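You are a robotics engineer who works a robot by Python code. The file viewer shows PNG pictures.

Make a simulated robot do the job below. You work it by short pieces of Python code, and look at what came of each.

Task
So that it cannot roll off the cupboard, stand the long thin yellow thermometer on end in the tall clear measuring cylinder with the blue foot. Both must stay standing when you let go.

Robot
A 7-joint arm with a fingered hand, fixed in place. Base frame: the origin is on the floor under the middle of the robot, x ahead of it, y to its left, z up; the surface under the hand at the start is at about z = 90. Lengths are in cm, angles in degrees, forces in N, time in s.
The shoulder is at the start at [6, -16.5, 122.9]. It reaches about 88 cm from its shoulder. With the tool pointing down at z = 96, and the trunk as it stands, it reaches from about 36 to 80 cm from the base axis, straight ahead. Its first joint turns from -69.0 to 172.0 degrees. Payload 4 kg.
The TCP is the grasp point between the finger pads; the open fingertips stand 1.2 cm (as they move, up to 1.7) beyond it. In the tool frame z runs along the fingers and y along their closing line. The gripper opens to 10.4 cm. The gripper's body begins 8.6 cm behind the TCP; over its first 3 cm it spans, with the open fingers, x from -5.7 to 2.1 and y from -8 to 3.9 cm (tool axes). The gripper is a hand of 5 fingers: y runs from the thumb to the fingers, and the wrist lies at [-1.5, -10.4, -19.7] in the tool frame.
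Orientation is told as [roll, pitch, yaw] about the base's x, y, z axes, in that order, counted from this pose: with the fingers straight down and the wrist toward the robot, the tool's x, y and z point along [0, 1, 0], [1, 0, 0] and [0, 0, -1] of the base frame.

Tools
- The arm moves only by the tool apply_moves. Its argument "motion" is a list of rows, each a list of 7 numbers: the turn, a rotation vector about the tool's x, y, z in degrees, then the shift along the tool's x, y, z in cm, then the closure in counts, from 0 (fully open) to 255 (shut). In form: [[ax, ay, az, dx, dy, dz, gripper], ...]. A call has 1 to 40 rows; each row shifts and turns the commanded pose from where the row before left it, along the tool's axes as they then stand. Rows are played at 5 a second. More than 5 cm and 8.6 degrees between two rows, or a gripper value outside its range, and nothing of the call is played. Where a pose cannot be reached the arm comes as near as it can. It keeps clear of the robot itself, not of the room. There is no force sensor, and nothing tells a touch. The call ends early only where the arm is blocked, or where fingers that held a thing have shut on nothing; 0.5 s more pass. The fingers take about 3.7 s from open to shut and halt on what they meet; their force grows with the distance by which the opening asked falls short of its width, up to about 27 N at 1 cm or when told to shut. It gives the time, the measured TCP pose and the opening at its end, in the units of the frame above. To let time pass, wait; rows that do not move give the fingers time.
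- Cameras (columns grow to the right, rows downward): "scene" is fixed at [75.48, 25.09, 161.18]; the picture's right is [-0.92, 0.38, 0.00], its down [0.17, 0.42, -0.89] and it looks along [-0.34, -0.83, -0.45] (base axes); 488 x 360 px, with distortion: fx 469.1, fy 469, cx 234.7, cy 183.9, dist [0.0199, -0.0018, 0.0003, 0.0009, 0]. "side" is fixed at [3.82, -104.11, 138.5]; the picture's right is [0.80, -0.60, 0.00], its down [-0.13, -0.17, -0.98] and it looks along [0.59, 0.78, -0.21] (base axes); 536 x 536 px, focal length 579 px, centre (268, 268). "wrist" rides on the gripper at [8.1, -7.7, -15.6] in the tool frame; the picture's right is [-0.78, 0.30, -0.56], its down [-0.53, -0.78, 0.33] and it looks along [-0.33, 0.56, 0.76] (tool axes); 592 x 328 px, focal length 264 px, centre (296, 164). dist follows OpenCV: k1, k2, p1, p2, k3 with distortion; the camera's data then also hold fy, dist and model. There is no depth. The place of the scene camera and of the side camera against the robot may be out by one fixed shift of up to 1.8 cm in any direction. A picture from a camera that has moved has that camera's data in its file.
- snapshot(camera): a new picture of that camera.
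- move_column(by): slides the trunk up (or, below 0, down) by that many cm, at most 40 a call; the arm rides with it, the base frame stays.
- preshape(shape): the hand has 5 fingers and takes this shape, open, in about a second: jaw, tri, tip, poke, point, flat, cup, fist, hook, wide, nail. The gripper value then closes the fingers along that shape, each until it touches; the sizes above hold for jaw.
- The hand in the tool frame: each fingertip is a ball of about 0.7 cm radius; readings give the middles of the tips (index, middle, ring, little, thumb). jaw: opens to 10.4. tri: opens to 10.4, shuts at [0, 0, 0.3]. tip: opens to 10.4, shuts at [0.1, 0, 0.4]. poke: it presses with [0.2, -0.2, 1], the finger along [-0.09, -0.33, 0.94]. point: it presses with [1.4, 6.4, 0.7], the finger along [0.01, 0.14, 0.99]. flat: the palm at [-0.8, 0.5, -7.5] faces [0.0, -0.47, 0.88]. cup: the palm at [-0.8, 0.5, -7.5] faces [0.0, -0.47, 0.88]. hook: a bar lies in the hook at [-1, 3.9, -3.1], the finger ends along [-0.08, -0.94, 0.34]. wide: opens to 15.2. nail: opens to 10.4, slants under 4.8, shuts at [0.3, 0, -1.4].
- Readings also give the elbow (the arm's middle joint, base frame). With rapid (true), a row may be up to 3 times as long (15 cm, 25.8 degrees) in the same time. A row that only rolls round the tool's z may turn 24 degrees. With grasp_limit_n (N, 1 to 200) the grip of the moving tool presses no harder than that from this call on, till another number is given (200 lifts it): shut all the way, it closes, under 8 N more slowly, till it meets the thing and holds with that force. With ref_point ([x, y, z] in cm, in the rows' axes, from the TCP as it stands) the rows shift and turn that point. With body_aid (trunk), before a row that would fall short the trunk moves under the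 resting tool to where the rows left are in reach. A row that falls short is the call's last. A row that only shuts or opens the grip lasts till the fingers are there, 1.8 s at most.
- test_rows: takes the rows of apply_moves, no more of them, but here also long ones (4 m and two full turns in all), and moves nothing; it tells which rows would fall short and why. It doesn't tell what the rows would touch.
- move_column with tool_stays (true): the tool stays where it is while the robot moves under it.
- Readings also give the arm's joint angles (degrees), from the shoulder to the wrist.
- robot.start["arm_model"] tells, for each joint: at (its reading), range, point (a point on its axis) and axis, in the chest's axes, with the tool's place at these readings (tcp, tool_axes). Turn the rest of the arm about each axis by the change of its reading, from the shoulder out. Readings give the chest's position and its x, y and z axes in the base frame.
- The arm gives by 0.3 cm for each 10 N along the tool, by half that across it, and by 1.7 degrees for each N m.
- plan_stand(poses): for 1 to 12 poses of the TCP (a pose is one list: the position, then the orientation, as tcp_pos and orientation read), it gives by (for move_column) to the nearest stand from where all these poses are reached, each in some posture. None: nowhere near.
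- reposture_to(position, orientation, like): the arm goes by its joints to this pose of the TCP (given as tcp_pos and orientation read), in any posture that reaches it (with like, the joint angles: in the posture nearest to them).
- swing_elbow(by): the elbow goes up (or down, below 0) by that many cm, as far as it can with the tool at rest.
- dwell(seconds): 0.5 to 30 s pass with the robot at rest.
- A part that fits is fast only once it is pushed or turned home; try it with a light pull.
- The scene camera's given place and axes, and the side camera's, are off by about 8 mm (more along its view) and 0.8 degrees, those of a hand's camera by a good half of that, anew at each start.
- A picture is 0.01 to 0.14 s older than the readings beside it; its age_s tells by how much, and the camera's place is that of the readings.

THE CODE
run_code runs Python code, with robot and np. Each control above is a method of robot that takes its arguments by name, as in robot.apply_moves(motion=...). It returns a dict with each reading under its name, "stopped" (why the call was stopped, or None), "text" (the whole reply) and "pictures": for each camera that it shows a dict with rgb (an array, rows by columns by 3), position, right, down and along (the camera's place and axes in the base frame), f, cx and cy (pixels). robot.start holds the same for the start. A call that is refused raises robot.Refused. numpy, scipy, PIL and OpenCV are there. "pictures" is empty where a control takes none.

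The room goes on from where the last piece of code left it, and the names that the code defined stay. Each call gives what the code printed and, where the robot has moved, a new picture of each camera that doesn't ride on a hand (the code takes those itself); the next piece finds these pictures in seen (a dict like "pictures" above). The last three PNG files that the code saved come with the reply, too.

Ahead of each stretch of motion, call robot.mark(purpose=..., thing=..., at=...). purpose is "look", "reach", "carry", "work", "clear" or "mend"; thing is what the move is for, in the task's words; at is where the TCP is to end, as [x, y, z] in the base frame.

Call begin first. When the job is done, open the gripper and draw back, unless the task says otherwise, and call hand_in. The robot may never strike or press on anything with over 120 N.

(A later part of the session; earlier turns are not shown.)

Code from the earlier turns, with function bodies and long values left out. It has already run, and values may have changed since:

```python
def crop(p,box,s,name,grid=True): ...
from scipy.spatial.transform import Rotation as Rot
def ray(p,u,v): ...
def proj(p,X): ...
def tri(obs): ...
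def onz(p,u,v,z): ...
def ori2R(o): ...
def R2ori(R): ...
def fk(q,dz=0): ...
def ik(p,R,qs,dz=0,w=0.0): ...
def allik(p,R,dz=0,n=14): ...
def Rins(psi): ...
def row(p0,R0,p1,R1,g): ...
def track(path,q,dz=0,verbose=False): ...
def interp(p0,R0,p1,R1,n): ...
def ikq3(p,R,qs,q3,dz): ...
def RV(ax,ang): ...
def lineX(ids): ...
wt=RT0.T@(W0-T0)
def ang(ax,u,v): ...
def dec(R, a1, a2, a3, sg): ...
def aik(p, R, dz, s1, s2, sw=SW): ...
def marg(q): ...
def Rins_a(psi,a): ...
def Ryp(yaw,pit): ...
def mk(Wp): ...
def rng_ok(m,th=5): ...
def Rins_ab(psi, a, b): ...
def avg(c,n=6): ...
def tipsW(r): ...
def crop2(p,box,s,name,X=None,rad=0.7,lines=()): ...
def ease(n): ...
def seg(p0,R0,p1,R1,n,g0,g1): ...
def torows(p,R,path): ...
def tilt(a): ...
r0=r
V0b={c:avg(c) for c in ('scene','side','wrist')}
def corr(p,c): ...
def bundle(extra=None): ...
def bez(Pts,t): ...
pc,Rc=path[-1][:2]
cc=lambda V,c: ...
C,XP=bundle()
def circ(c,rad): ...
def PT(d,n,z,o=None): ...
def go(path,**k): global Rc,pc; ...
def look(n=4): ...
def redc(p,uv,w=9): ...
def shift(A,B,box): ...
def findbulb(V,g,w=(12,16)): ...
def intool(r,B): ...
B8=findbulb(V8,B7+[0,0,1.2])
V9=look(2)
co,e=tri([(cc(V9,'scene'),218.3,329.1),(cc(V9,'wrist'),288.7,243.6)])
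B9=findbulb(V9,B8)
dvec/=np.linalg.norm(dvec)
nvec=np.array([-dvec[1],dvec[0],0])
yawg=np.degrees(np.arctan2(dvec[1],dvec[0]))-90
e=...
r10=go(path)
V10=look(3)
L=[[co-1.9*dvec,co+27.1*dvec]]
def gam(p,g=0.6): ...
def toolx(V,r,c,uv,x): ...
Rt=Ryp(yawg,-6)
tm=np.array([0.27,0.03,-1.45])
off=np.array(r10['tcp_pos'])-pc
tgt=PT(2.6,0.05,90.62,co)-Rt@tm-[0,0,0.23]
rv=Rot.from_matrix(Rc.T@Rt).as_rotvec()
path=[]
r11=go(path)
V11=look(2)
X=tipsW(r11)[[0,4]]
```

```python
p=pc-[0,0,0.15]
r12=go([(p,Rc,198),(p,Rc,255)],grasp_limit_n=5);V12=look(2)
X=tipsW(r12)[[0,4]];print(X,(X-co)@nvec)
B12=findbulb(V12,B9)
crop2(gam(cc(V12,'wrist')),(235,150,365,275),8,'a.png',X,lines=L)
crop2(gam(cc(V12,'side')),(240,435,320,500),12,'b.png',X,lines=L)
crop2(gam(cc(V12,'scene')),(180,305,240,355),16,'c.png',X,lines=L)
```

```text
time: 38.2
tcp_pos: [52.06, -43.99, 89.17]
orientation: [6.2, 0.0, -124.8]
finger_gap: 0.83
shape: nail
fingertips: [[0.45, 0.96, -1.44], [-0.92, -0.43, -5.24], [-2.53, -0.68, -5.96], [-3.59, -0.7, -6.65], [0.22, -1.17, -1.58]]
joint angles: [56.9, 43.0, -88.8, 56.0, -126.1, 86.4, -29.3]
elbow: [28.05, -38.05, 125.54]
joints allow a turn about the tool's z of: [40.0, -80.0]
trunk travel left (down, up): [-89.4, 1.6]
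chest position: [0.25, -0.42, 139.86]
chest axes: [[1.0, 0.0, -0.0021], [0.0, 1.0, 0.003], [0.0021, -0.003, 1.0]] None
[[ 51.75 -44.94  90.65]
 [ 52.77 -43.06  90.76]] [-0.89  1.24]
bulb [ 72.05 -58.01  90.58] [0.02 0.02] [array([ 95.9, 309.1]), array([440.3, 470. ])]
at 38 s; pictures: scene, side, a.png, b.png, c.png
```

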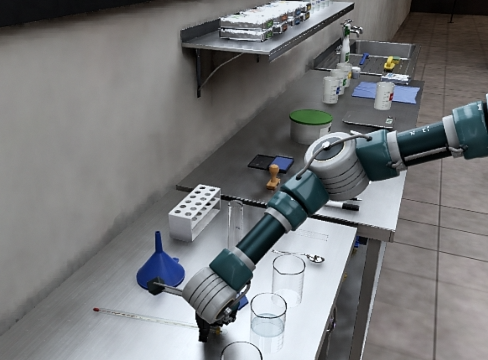

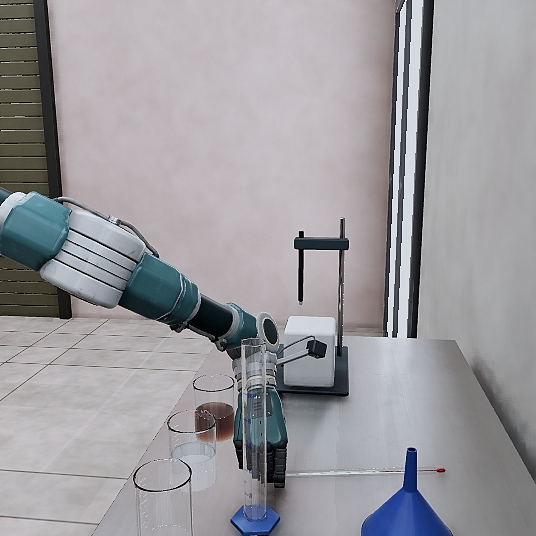

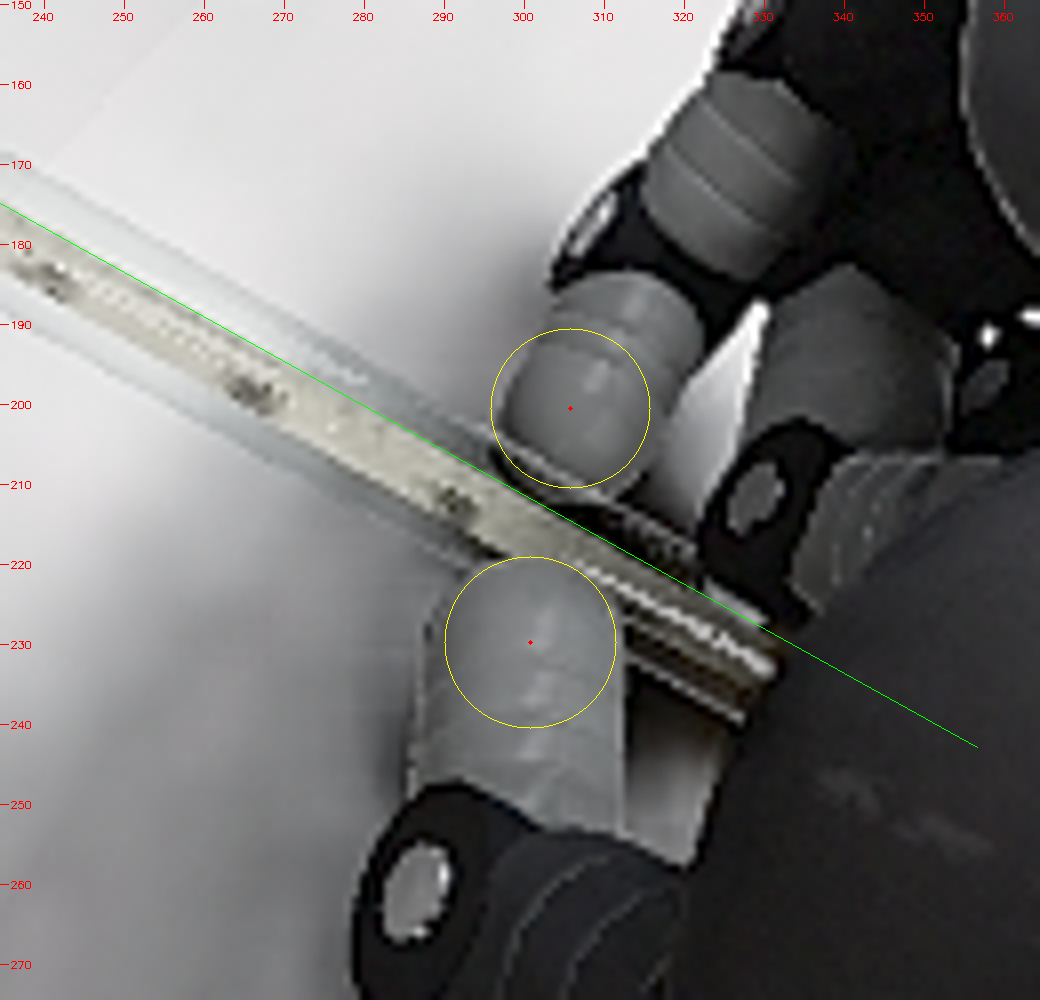

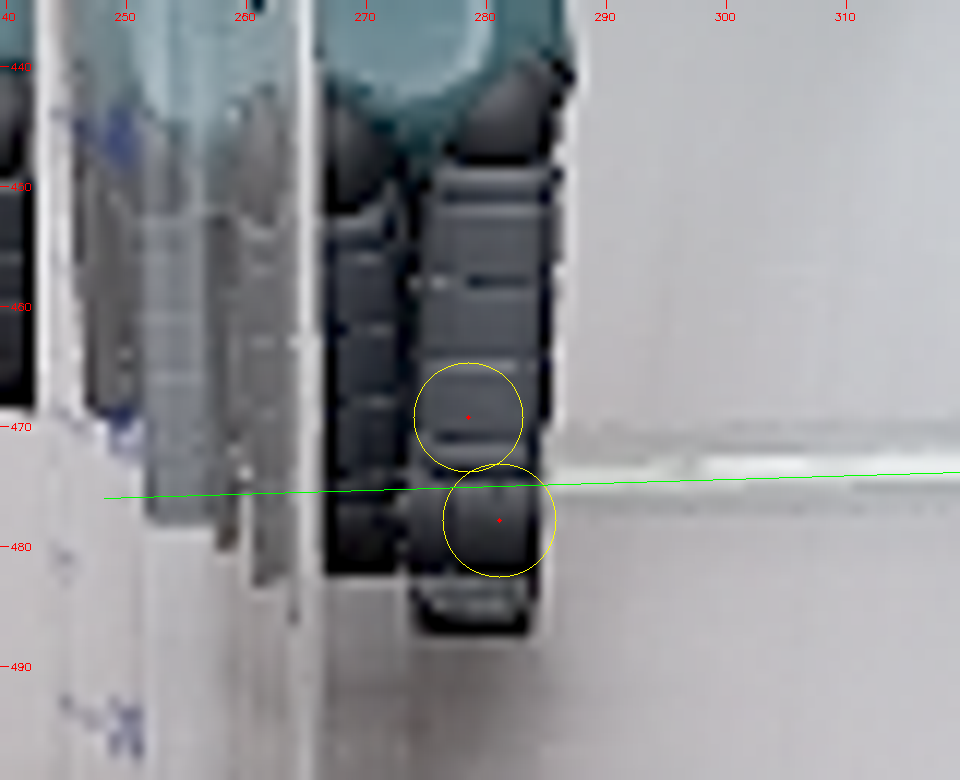

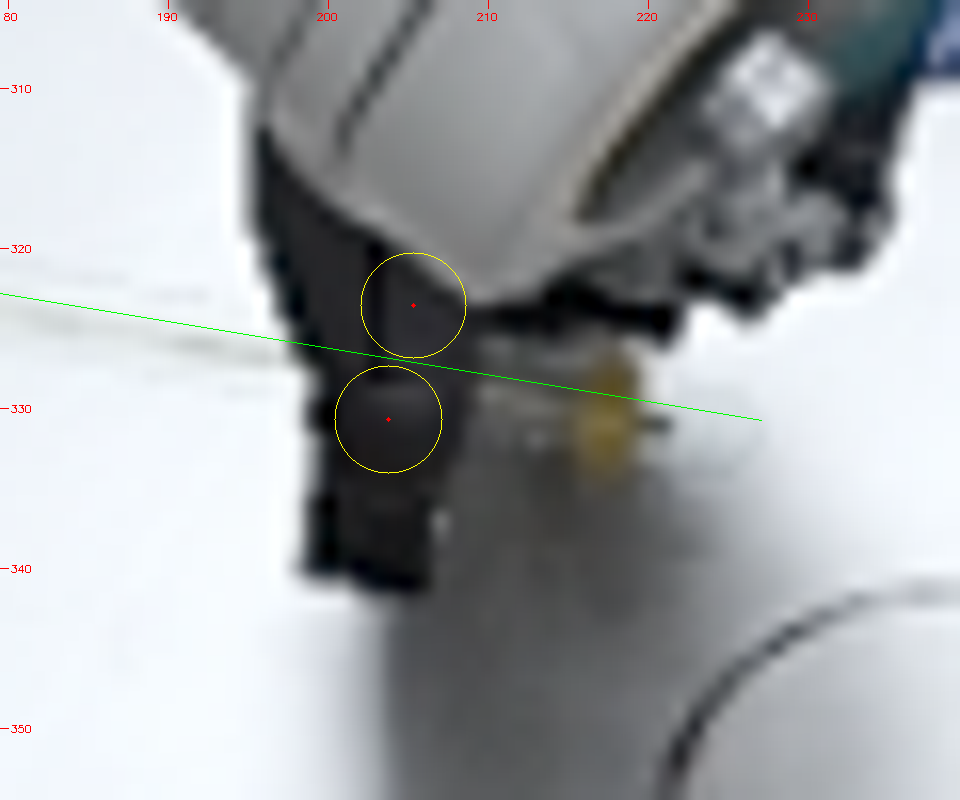

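```python
robot.mark(purpose='carry',thing='long thin yellow thermometer',at=[43.4,-49.8,117])
p0=pc.copy()
r13=go([(p0+[0,0,z],Rc,255) for z in (0.6,1.4,2.2,3.0,3.6)]);V13=look(2)
X=tipsW(r13)[[0,4]];print(X,(X-co)@nvec)
def intool(r,B):
    v=ori2R(r['orientation']).T@(B-r['tcp_pos']);u=v-np.array(r['fingertips'])[[0,4]].mean(0)
    print('tool',v,'len %.2f a %.1f b %.1f'%(np.linalg.norm(u),np.degrees(np.arctan2(u[2],u[0])),np.degrees(np.arcsin(u[1]/np.linalg.norm(u)))));return v
B13=findbulb(V13,B9+[0,0,1.5]);intool(r13,B13);L=[[X.mean(0),B13]]
crop2(gam(cc(V13,'wrist')),(235,150,365,275),8,'a.png',X,lines=L)
crop2(gam(cc(V13,'side')),(240,425,470,500),6,'b.png',X,lines=L)
crop2(gam(cc(V13,'scene')),(180,295,240,345),16,'c.png',X,lines=L)
```

```text
time: 39.6
tcp_pos: [51.98, -43.91, 92.62]
orientation: [6.1, 0.1, -124.8]
finger_gap: 0.59
shape: nail
fingertips: [[0.43, 0.83, -1.31], [-0.95, -0.27, -5.7], [-2.55, -0.5, -6.43], [-3.63, -0.67, -6.87], [0.27, -1.26, -1.6]]
joint angles: [59.6, 46.9, -88.3, 63.2, -125.5, 90.8, -28.4]
elbow: [27.4, -39.73, 127.3]
joints allow a turn about the tool's z of: [60.0, -130.0]
trunk travel left (down, up): [-89.4, 1.6]
chest position: [0.34, -0.46, 139.81]
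chest axes: [[1.0, 0.0, -0.0026], [0.0, 1.0, 0.0034], [0.0026, -0.0034, 1.0]] None
[[ 51.74 -44.76  93.97]
 [ 52.78 -42.93  94.24]] [-0.75  1.34]
bulb [ 72.18 -57.26  90.47] [0.02 0.02] [array([ 96., 312.]), array([436.8, 468.2])]
tool [23.84 -0.56  4.72] len 24.29 a 14.7 b -0.8
at 40 s; pictures: scene, side, a.png, b.png, c.png
```

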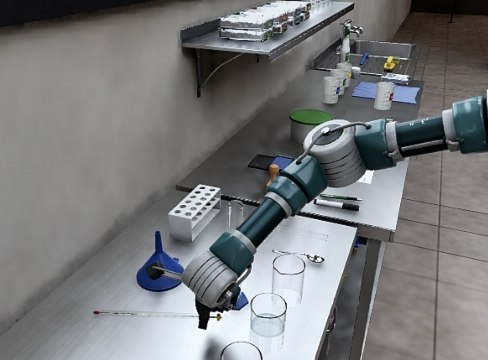

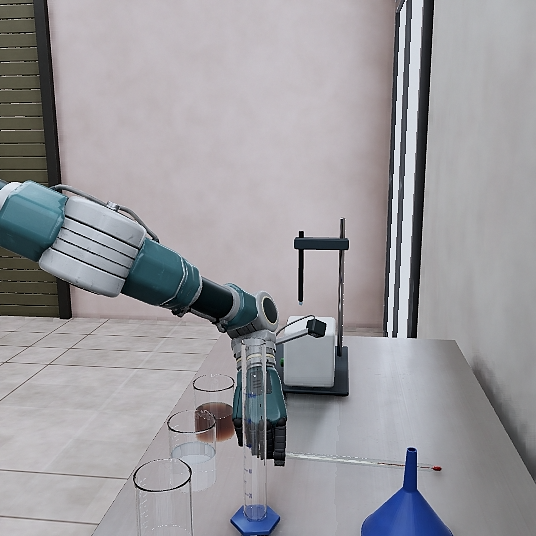

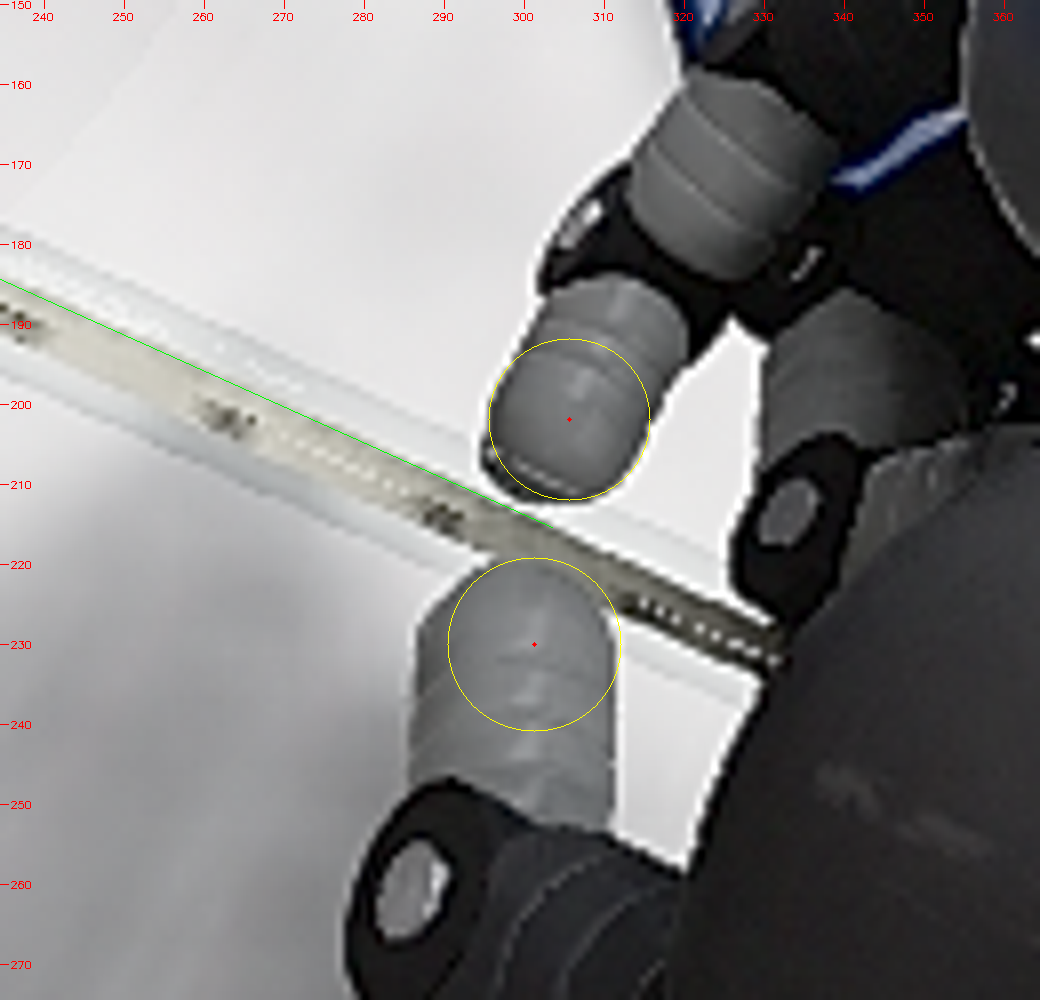

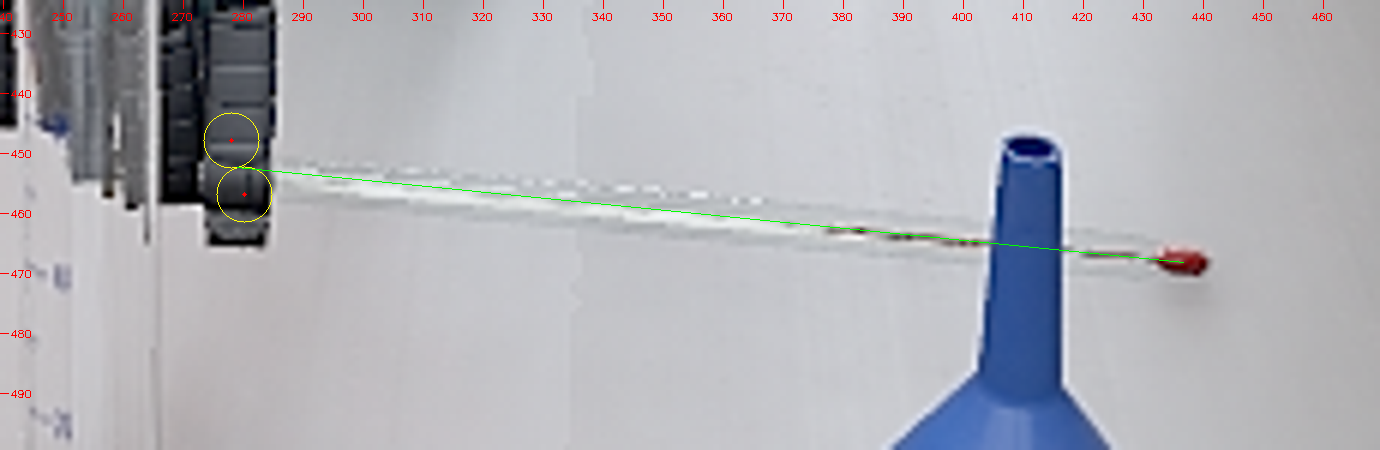

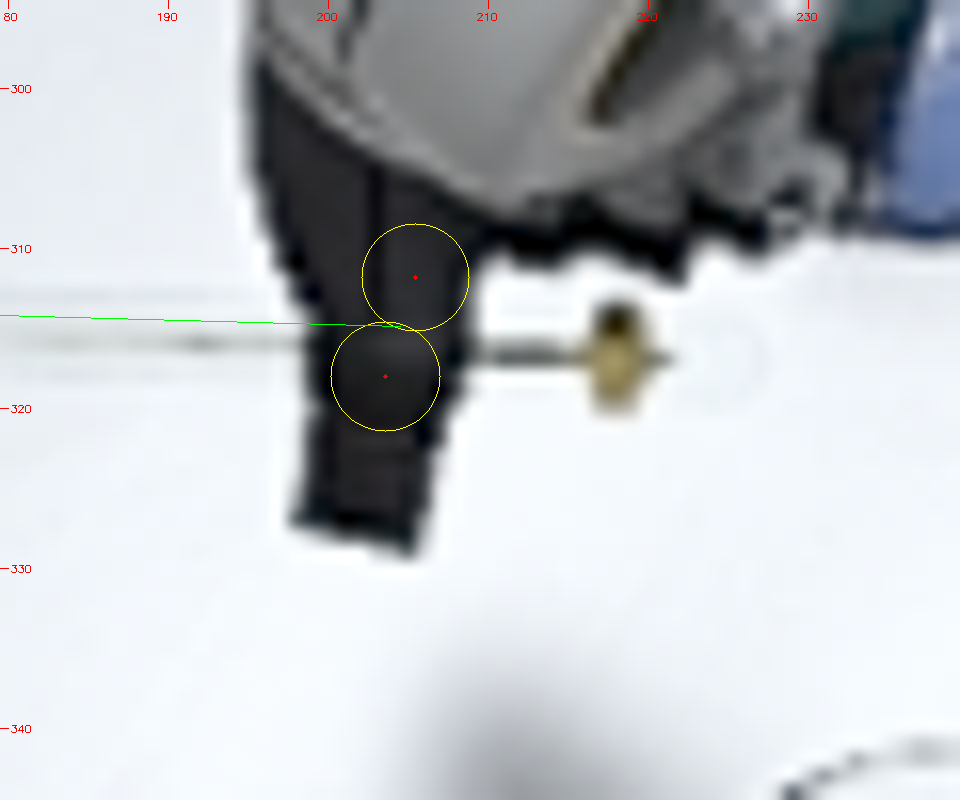

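```python
from scipy.interpolate import PchipInterpolator as PC
pin=np.array([0.35,-0.2,-1.25]);P0=pc+Rc@pin;print(P0)
A0=14.0
fy=PC([8,20,35,50,62,75,90],[yawg,yawg+1.5,-114,-96,-76,-53,-26])
def arc(th):
    s=(th-8)/82
    P=P0+np.array([0.8*s,0.3*s,24.8*(np.sin(np.radians(th))-np.sin(np.radians(8)))+np.interp(th,[8,70,80,90],[0,0.1,0.6,2.5])])
    R=Ryp(float(fy(th)),th-A0);return (P-R@pin,R,255)
ths=[9,11.5,15,19.5,24,28.5,33,37,40.5,43,44]
path=[arc(t) for t in ths]
rest=[arc(t) for t in np.arange(47,91,3.)]
Rv=Ryp(-21,90-A0);cy=XP['cyltop']
more=[(np.array([52.5,-44,138])-Rv@pin,Rv,255),(cy+[0,0,27.5]-Rv@pin,Rv,255),(cy+[0,0,15]-Rv@pin,Rv,255),(cy+[0,0,1.5]-Rv@pin,Rv,255)]
print(robot.test_rows(motion=torows(pc,Rc,path+rest+more))['text'])
sw=np.arange(40,150,2.5)
for p,R,g in (path+rest)[::3]+more:
    q,El=aik(p,R,17,1,-1,sw);q[q[:,4]>60,4]-=360;q[q[:,6]>60,6]-=360;m=marg(q);i=m.argmax()
    print(p,m[i].round(),q[i].round(),El[i].round(),'wrist',(p+R@wt).round(),'cam',(p+R@[8.1,-7.7,-15.6]).round(),'bulb',p+R@(pin+24.3*np.array([np.cos(np.radians(A0)),0,np.sin(np.radians(A0))])))
r14=go(path);V14=look(2)
X=tipsW(r14)[[0,4]];print(X)
bt=np.array([23.84,-0.56,4.72])
B14=findbulb(V14,r14['tcp_pos']+ori2R(r14['orientation'])@bt);intool(r14,B14);L=[[X.mean(0),B14]]
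a=np.concatenate([gam(V['wrist'])['rgb'][170:260,255:345] for V in (V13,V14)],1);crop(a,(0,0,180,90),8,'a.png',False)
crop2(gam(cc(V14,'side')),(230,310,450,500),5,'b.png',X,lines=L)
```

```text
[ 52.22 -43.84  93.65]
every row is in reach
fingertips at the last pose, as now bent (base frame): [[44.4, -50.1, 116.6], [44.7, -46.0, 119.0], [44.6, -45.6, 120.7], [44.5, -45.4, 122.0], [42.5, -49.1, 116.8]]
[ 51.92 -43.87  92.8 ] 32.0 [  73.   44. -115.   61. -108.   82.  -26.] [ 30. -39. 132.] wrist [ 55. -33. 112.] cam [ 62. -41. 109.] bulb [ 71.9  -57.6   90.28]
[ 51.84 -43.71  97.28] 27.0 [  80.   44. -120.   58.  -97.   87.  -39.] [ 31. -39. 135.] wrist [ 58. -35. 117.] cam [ 64. -43. 112.] bulb [ 71.42 -56.48  90.38]
[ 51.72 -43.61 102.68] 20.0 [  88.   41. -127.   53.  -88.   94.  -59.] [ 33. -37. 138.] wrist [ 61. -36. 122.] cam [ 67. -42. 115.] bulb [ 70.84 -52.58  90.51]
[ 51.63 -43.66 106.24] 16.0 [  91.   38. -130.   50.  -88.   99.  -75.] [ 34. -36. 139.] wrist [ 62. -36. 124.] cam [ 68. -40. 116.] bulb [ 69.7  -48.45  90.6 ]
[ 51.6  -43.78 108.46] 14.0 [  93.   36. -133.   50.  -89.  101.  -86.] [ 35. -35. 140.] wrist [ 63. -34. 125.] cam [ 68. -38. 116.] bulb [ 68.17 -45.32  90.65]
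[ 51.63 -44.03 110.9 ] 12.0 [  95.   35. -135.   55.  -97.  103.  -98.] [ 35. -35. 141.] wrist [ 63. -32. 126.] cam [ 67. -34. 116.] bulb [ 65.09 -41.75  90.71]
[ 51.79 -44.31 112.84] 11.0 [  98.   35. -136.   64. -106.  103. -108.] [ 35. -35. 142.] wrist [ 61. -29. 126.] cam [ 64. -30. 115.] bulb [ 61.09 -39.85  90.76]
[ 52.06 -44.57 114.56] 11.0 [  99.   38. -135.   75. -120.  104. -115.] [ 34. -36. 143.] wrist [ 58. -26. 125.] cam [ 60. -27. 114.] bulb [ 57.05 -40.04  91.14]
[ 52.44 -44.75 116.62] 9.0 [ 100.   42. -135.   87. -136.  106. -123.] [ 32. -38. 143.] wrist [ 54. -24. 124.] cam [ 56. -26. 114.] bulb [ 53.91 -42.14  92.44]
[ 52.22 -45.28 138.04] 8.0 [ 131.   51. -137.  104. -140.  107. -148.] [ 24. -42. 154.] wrist [ 49. -24. 144.] cam [ 51. -27. 134.] bulb [ 52.5 -44.  113.7]
[ 43.09 -51.07 142.51] 4.0 [ 148.   71. -140.  118. -151.  111. -165.] [ 14. -48. 149.] wrist [ 40. -30. 149.] cam [ 42. -32. 138.] bulb [ 43.37 -49.78 118.18]
[ 43.09 -51.07 130.01] 4.0 [ 125.   74. -137.  120. -160.  110. -150.] [ 16. -49. 145.] wrist [ 40. -30. 136.] cam [ 42. -32. 126.] bulb [ 43.37 -49.78 105.68]
[ 43.09 -51.07 116.51] 3.0 [ 105.   65. -142.  112. -161.  106. -127.] [ 21. -47. 142.] wrist [ 40. -30. 123.] cam [ 42. -32. 112.] bulb [ 43.37 -49.78  92.18]
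time: 42.8
tcp_pos: [51.62, -43.61, 106.73]
orientation: [-30.0, 0.0, -104.0]
finger_gap: 0.66
shape: nail
fingertips: [[0.5, 0.81, -1.35], [-0.95, -0.27, -5.7], [-2.55, -0.5, -6.43], [-3.63, -0.67, -6.87], [0.16, -1.29, -1.5]]
joint angles: [75.7, 43.4, -91.5, 52.8, -116.9, 113.7, -78.3]
elbow: [31.07, -38.46, 133.49]
joints allow a turn about the tool's z of: [20.0, -100.0]
trunk travel left (down, up): [-89.4, 1.6]
chest position: [0.38, -0.5, 139.86]
chest axes: [[1.0, 0.0, -0.003], [0.0, 1.0, 0.0034], [0.003, -0.0034, 1.0]] None
[[ 52.5  -44.66 107.65]
 [ 52.79 -42.57 107.95]]
bulb [ 69.61 -46.22  90.73] [0.01 0.01] [array([117.3, 343.9]), array([370.8, 443. ])]
tool [23.67 -1.82  4.82] len 24.21 a 15.0 b -3.8
at 43 s; pictures: scene, side, a.png, b.png
```

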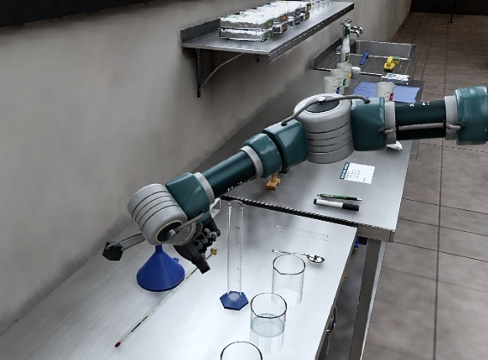

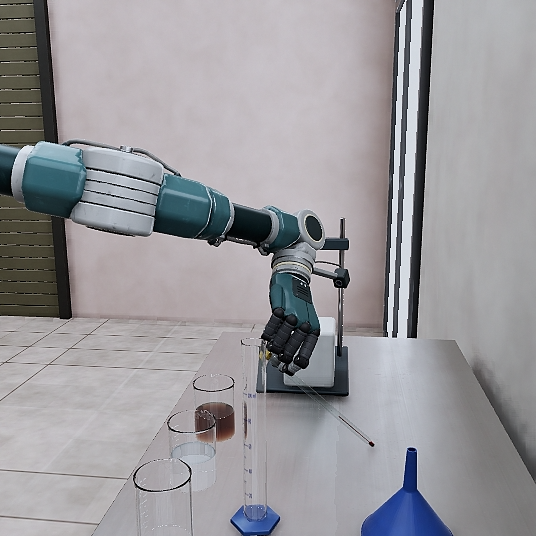

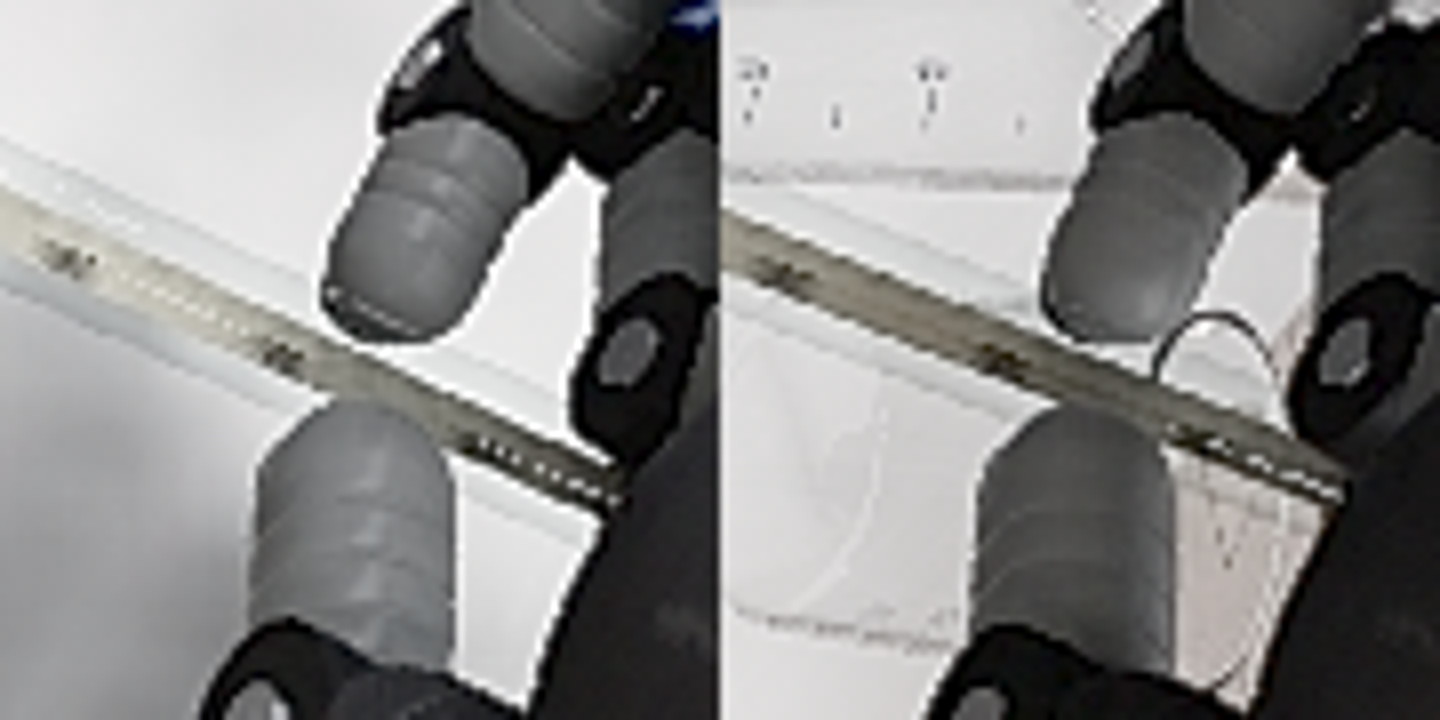

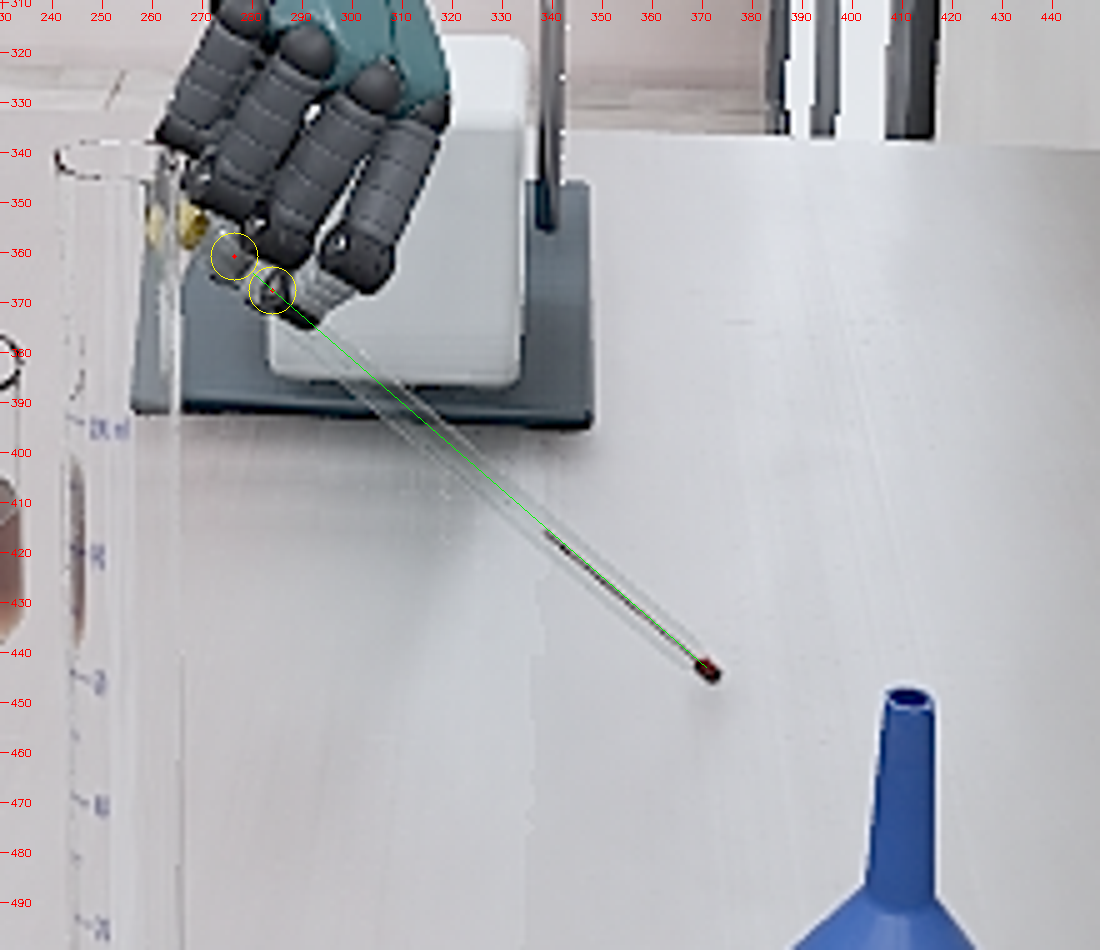

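```python
ths=[45,47.3,50.5,54,57.5,61,64.5,68,71.5,75,78.3,81.3,84,86.3,88,89]
path=[arc(t) for t in ths]
rows=np.array(torows(pc,Rc,path));print(np.linalg.norm(rows[:,:3],axis=1))
r15=go(path);V15=look(2)
X=tipsW(r15)[[0,4]];print(X,pc,R2ori(Rc))
bt=np.array([23.67,-1.82,4.82])
B15=findbulb(V15,r15['tcp_pos']+ori2R(r15['orientation'])@bt);intool(r15,B15);L=[[X.mean(0),B15]]
a=np.concatenate([gam(V['wrist'])['rgb'][170:260,255:345] for V in (V14,V15)],1);crop(a,(0,0,180,90),8,'a.png',False)
crop2(gam(cc(V15,'side')),(200,260,380,500),4,'b.png',X,lines=L)
crop2(gam(cc(V15,'wrist')),(0,0,592,328),2,'c.png',X,lines=L)
```

```text
[1.65 3.87 5.5  6.47 6.93 7.06 7.   7.09 7.16 7.17 6.76 6.16 5.56 4.75 3.52 2.07]
time: 46.3
tcp_pos: [52.54, -44.62, 117.46]
orientation: [-75.1, 0.0, -27.8]
finger_gap: 0.59
shape: nail
fingertips: [[0.45, 0.88, -1.37], [-0.95, -0.27, -5.7], [-2.55, -0.5, -6.43], [-3.63, -0.67, -6.87], [0.27, -1.24, -1.5]]
joint angles: [100.0, 43.8, -133.6, 92.1, -142.5, 107.8, -126.0]
elbow: [31.34, -38.99, 143.23]
joints allow a turn about the tool's z of: [30.0, -40.0]
trunk travel left (down, up): [-89.4, 1.6]
chest position: [0.29, -0.38, 139.92]
chest axes: [[1.0, 0.0, -0.0027], [0.0, 1.0, 0.0031], [0.0027, -0.0031, 1.0]] None
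[[ 53.99 -43.76 117.38]
 [ 52.15 -42.7  117.58]] [ 52.59 -44.79 117.32] [-75.     0.   -27.82]
bulb [ 54.1  -41.62  93.22] [0.04 0.04] [array([199.4, 328.1]), array([279.2, 447.8])]
tool [24.29 -0.02  2.97] len 24.33 a 10.4 b 0.4
at 46 s; pictures: scene, side, a.png, b.png, c.png
```

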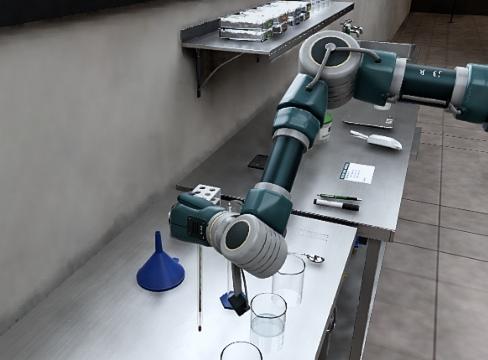

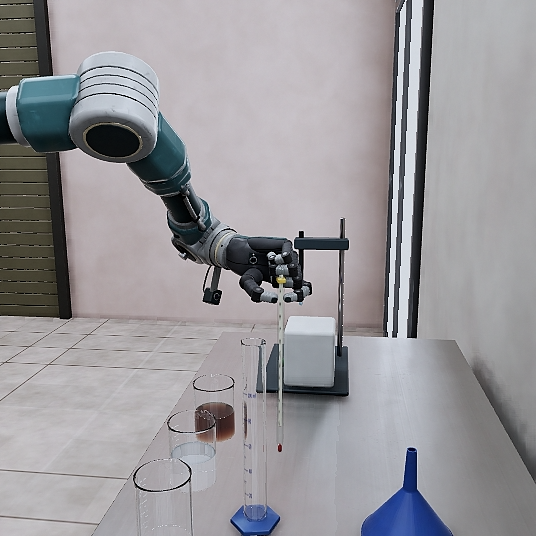

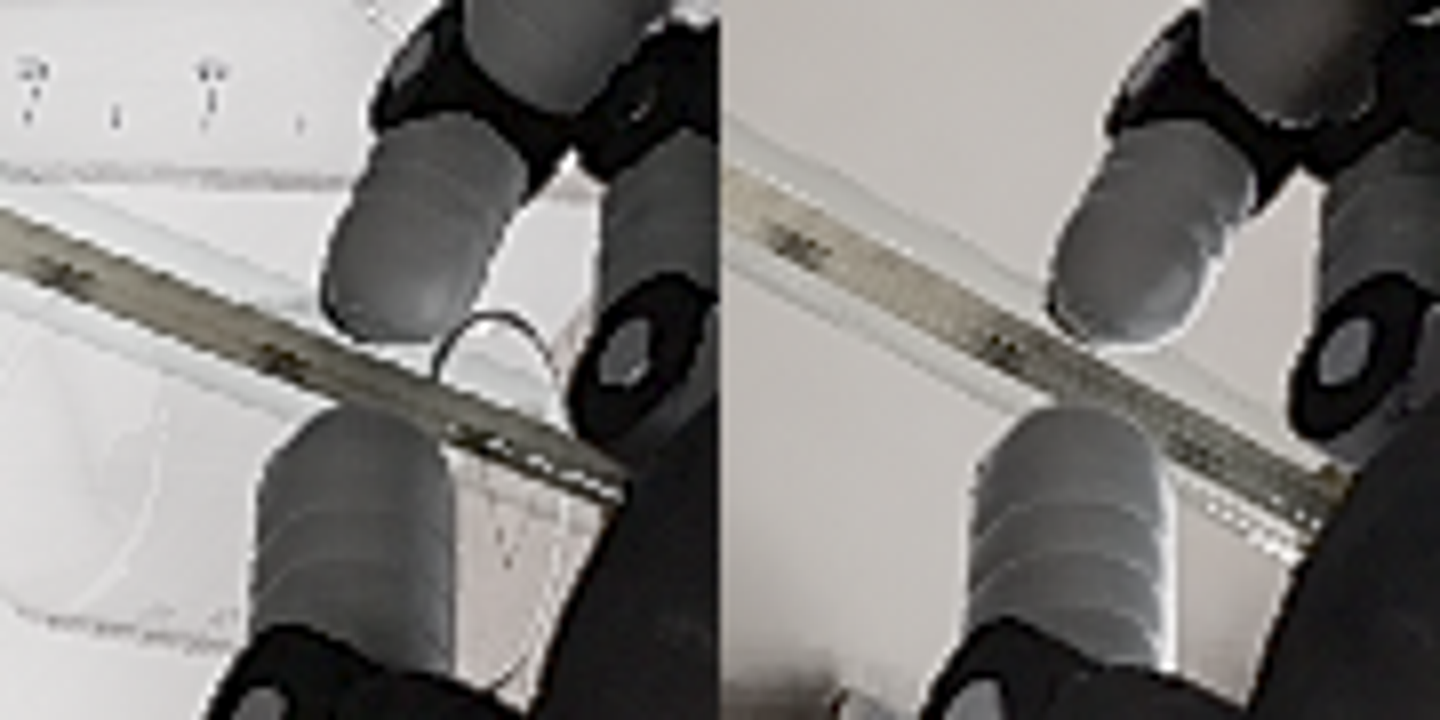

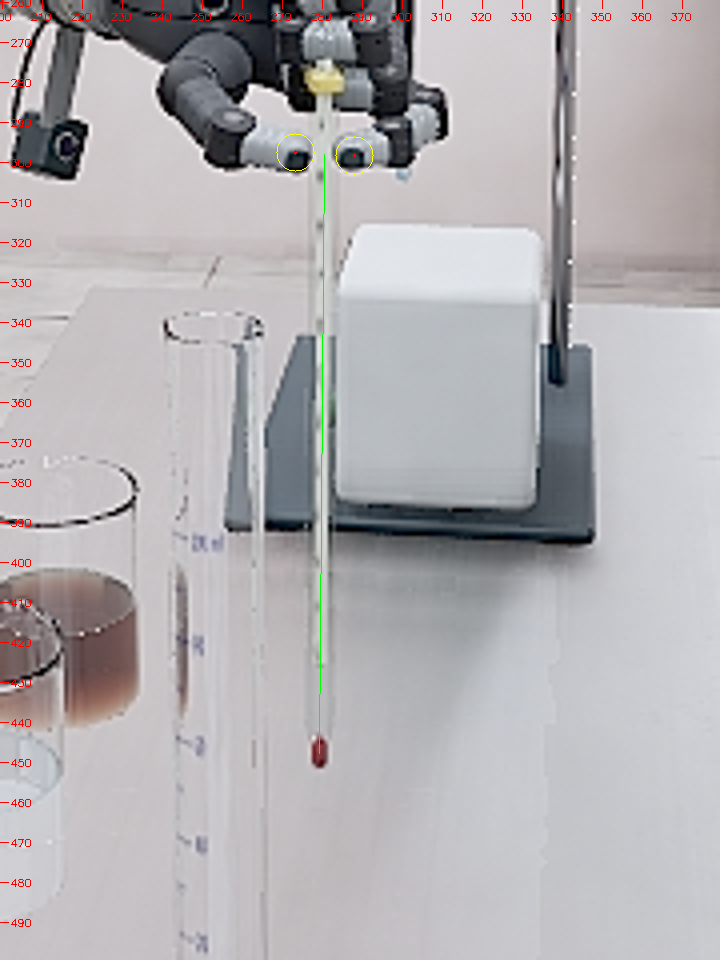

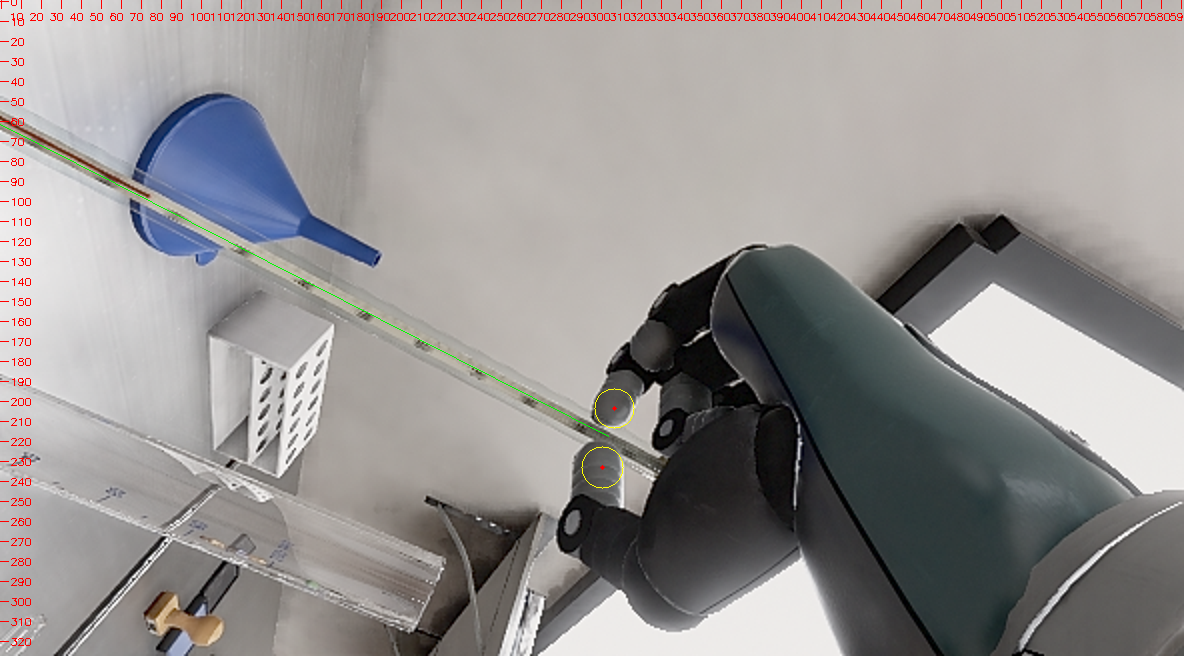

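```python
Pn=pc+Rc@pin;print(Pn)
Pe=np.array([cy[0],cy[1],142.3])
ctrl=[Pn,Pn+[0,0,15],[Pn[0],Pn[1],143.5],[Pn[0]-2.5,Pn[1]-1.5,144],Pe]
tt=np.linspace(0,1,200);cur=np.array([bez(ctrl,t) for t in tt]);sl=np.r_[0,np.cumsum(np.linalg.norm(np.diff(cur,axis=0),axis=1))]
def carry(pit,yaw,n=22):
    path=[]
    for s in ease(n):
        P=bez(ctrl,np.interp(s*sl[-1],sl,tt));k=min(1,s/0.6);R=Ryp(-27.82+(yaw+27.82)*k,75+(pit-75)*k);path.append((P-R@pin,R,255))
    return path
for pit in (81,83,85):
  for yaw in (-20,-23,-26):
    path=carry(pit,yaw);R=path[-1][1]
    dn=[(Pe-[0,0,z]-R@pin,R,255) for z in np.linspace(2,26,13)]
    print(pit,yaw,robot.test_rows(motion=torows(pc,Rc,path+dn))['text'].split('\n')[0])
path=carry(81,-23)
print(np.array([[np.linalg.norm((p+R@pin-cy)[:2]),(p+R@pin)[2]-25.15-cy[2]] for p,R,g in path]).T)
r16=go(path);V16=look(3)
X=tipsW(r16)[[0,4]];print(X,pc,R2ori(Rc))
bt=np.array([24.29,-0.02,2.97])
B16=findbulb(V16,r16['tcp_pos']+ori2R(r16['orientation'])@bt);intool(r16,B16);L=[[X.mean(0),B16],circ(cy,1.5)]
a=np.concatenate([gam(V['wrist'])['rgb'][170:260,255:345] for V in (V15,V16)],1);crop(a,(0,0,180,90),8,'a.png',False)
crop2(cc(V16,'side'),(215,280,295,365),10,'b.png',X,lines=L)
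crop2(cc(V16,'scene'),(205,160,265,220),14,'c.png',X,lines=L)
```

```text
[ 53.01 -43.55 117.3 ]
81 -20 every row is in reach
81 -23 every row is in reach
81 -26 every row is in reach
83 -20 every row is in reach
83 -23 every row is in reach
83 -26 every row is in reach
85 -20 every row is in reach
85 -23 every row is in reach
85 -26 would fall short: row 23 (row 23: joint 3, 6 at its end (1 is at the shoulder); short by 1.0 cm and 0.0 degrees; another posture of the arm reaches the last pose; with body_aid the robot looks for a place from which the rows are in reach)
[[ 11.49  11.49  11.49  11.49  11.48  11.46  11.43  11.38  11.31  11.2   11.03  10.78  10.41   9.82   8.85   7.37   5.55   3.67   2.17   1.06   0.34   0.  ]
 [-22.48 -21.74 -20.62 -19.1  -17.22 -15.34 -13.45 -11.57  -9.69  -7.81  -5.93  -4.07  -2.22  -0.44   1.18   2.31   2.76   2.75   2.56   2.38   2.24   2.17]]
time: 51.1
tcp_pos: [43.03, -50.8, 142.76]
orientation: [-81.1, -0.2, -22.7]
finger_gap: 0.59
shape: nail
fingertips: [[0.45, 0.88, -1.37], [-0.95, -0.27, -5.7], [-2.55, -0.5, -6.43], [-3.63, -0.67, -6.87], [0.18, -1.31, -1.49]]
joint angles: [147.0, 67.9, -143.3, 118.2, -152.3, 113.9, -163.5]
elbow: [15.07, -47.64, 150.99]
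joints allow a turn about the tool's z of: [0.0, -10.0]
trunk travel left (down, up): [-89.4, 1.6]
chest position: [0.29, -0.58, 140.12]
chest axes: [[1.0, 0.0, -0.0017], [0.0, 1.0, 0.0037], [0.0017, -0.0037, 1.0]] None
[[ 44.39 -49.83 142.53]
 [ 42.4  -48.91 142.81]] [ 43.05 -51.05 142.45] [-81.   0. -23.]
bulb [ 43.65 -49.66 118.25] [0.02 0.02] [array([234.1, 189.6]), array([253.8, 315.4])]
tool [24.42  0.05  2.52] len 24.43 a 9.3 b 0.6
at 51 s; pictures: scene, side, a.png, b.png, c.png
```

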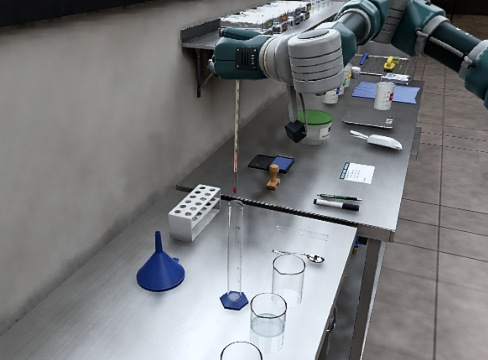

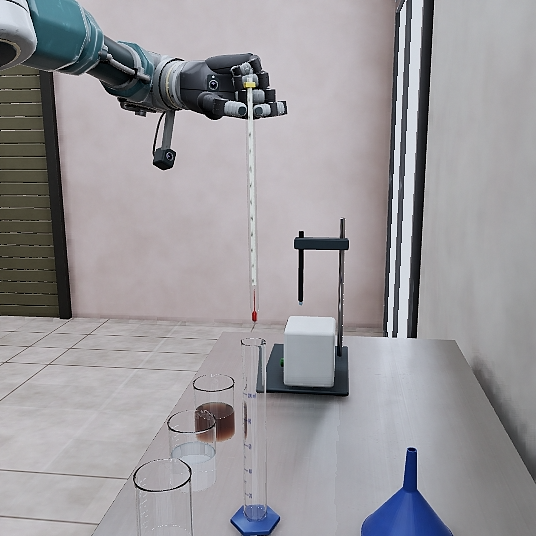

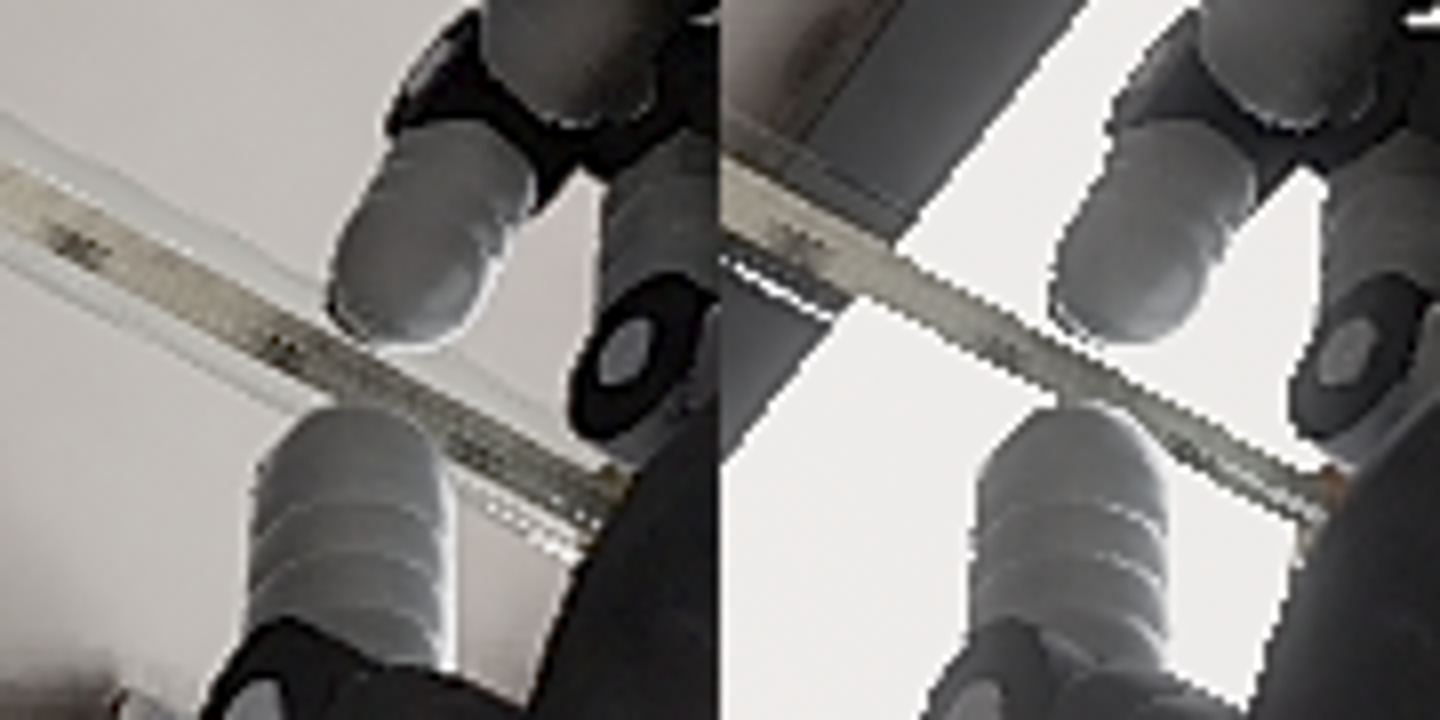

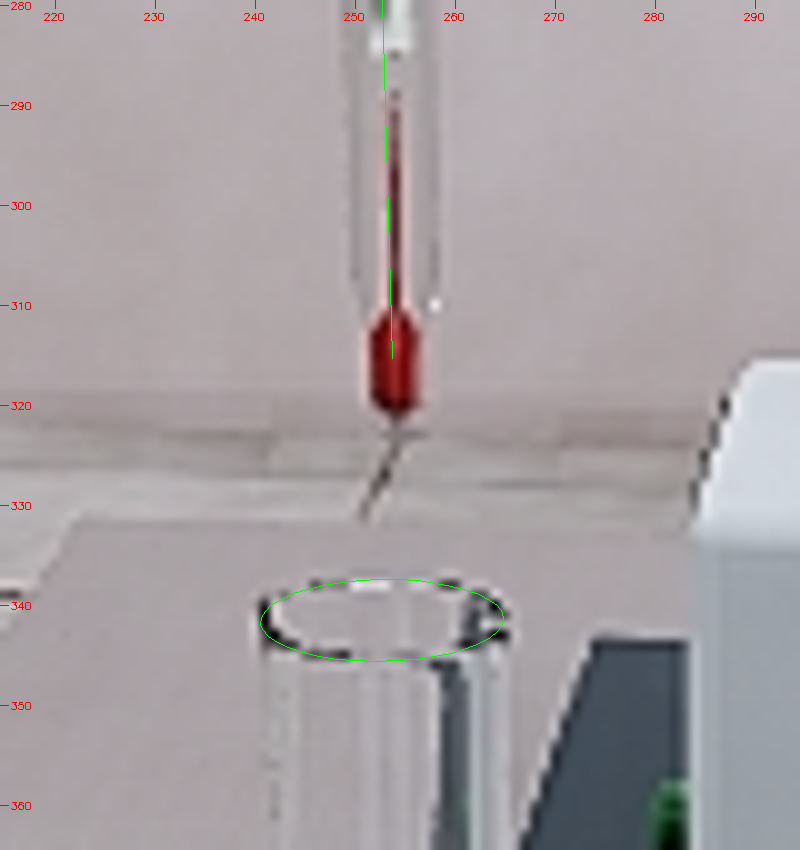

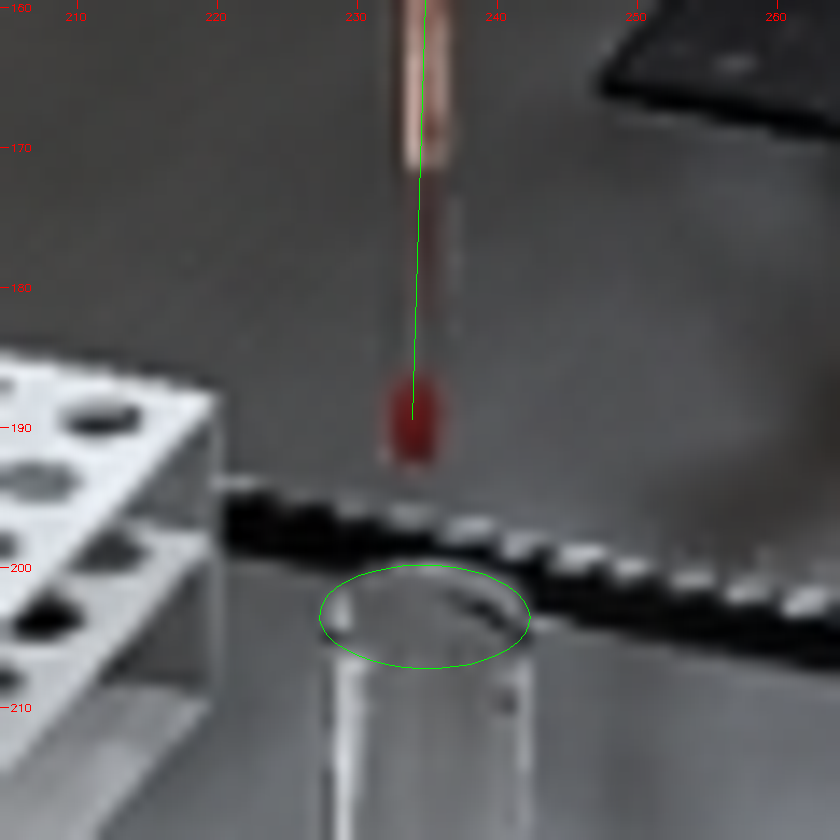

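```python
p0=pc.copy();cor=np.array([-0.2,-0.12,0])
path=[(p0+cor*min(1,z/0.9)-[0,0,z],Rc,255) for z in (0.3,0.9,1.7,2.6,3.6,4.8,6.1,7.4,8.6,9.5,10)]
r17=go(path);V17=look(2)
X=tipsW(r17)[[0,4]];print(X.mean(0),pc)
B17=findbulb(V17,B16-[0,0,10]);intool(r17,B17);L=[circ(cy,1.5),[cy,XP['foot']]]
crop2(cc(V17,'side'),(215,300,295,420),8,'b.png',X,lines=L)
crop2(cc(V17,'wrist'),(0,0,592,328),2,'c.png',X,lines=L)
```

```text
time: 53.7
tcp_pos: [42.78, -51.15, 132.67]
orientation: [-81.1, -0.2, -22.7]
finger_gap: 0.59
shape: nail
fingertips: [[0.45, 0.88, -1.37], [-0.95, -0.27, -5.7], [-2.55, -0.5, -6.43], [-3.63, -0.67, -6.87], [0.15, -1.23, -1.54]]
joint angles: [134.0, 68.6, -147.0, 120.0, -157.1, 113.5, -149.0]
elbow: [16.86, -47.88, 147.75]
joints allow a turn about the tool's z of: [0.0, -20.0]
trunk travel left (down, up): [-89.4, 1.6]
chest position: [0.31, -0.58, 140.12]
chest axes: [[1.0, 0.0, -0.0018], [0.0, 1.0, 0.0037], [0.0018, -0.0037, 1.0]] None
[ 43.19 -49.71 132.6 ] [ 42.85 -51.17 132.45]
bulb [ 42.77 -49.48 108.14] [0.03 0.03] [array([237.8, 232.7]), array([248.2, 393.5])]
tool [24.47 -0.74  2.28] len 24.46 a 8.8 b -1.3
at 54 s; pictures: scene, side, b.png, c.png
```

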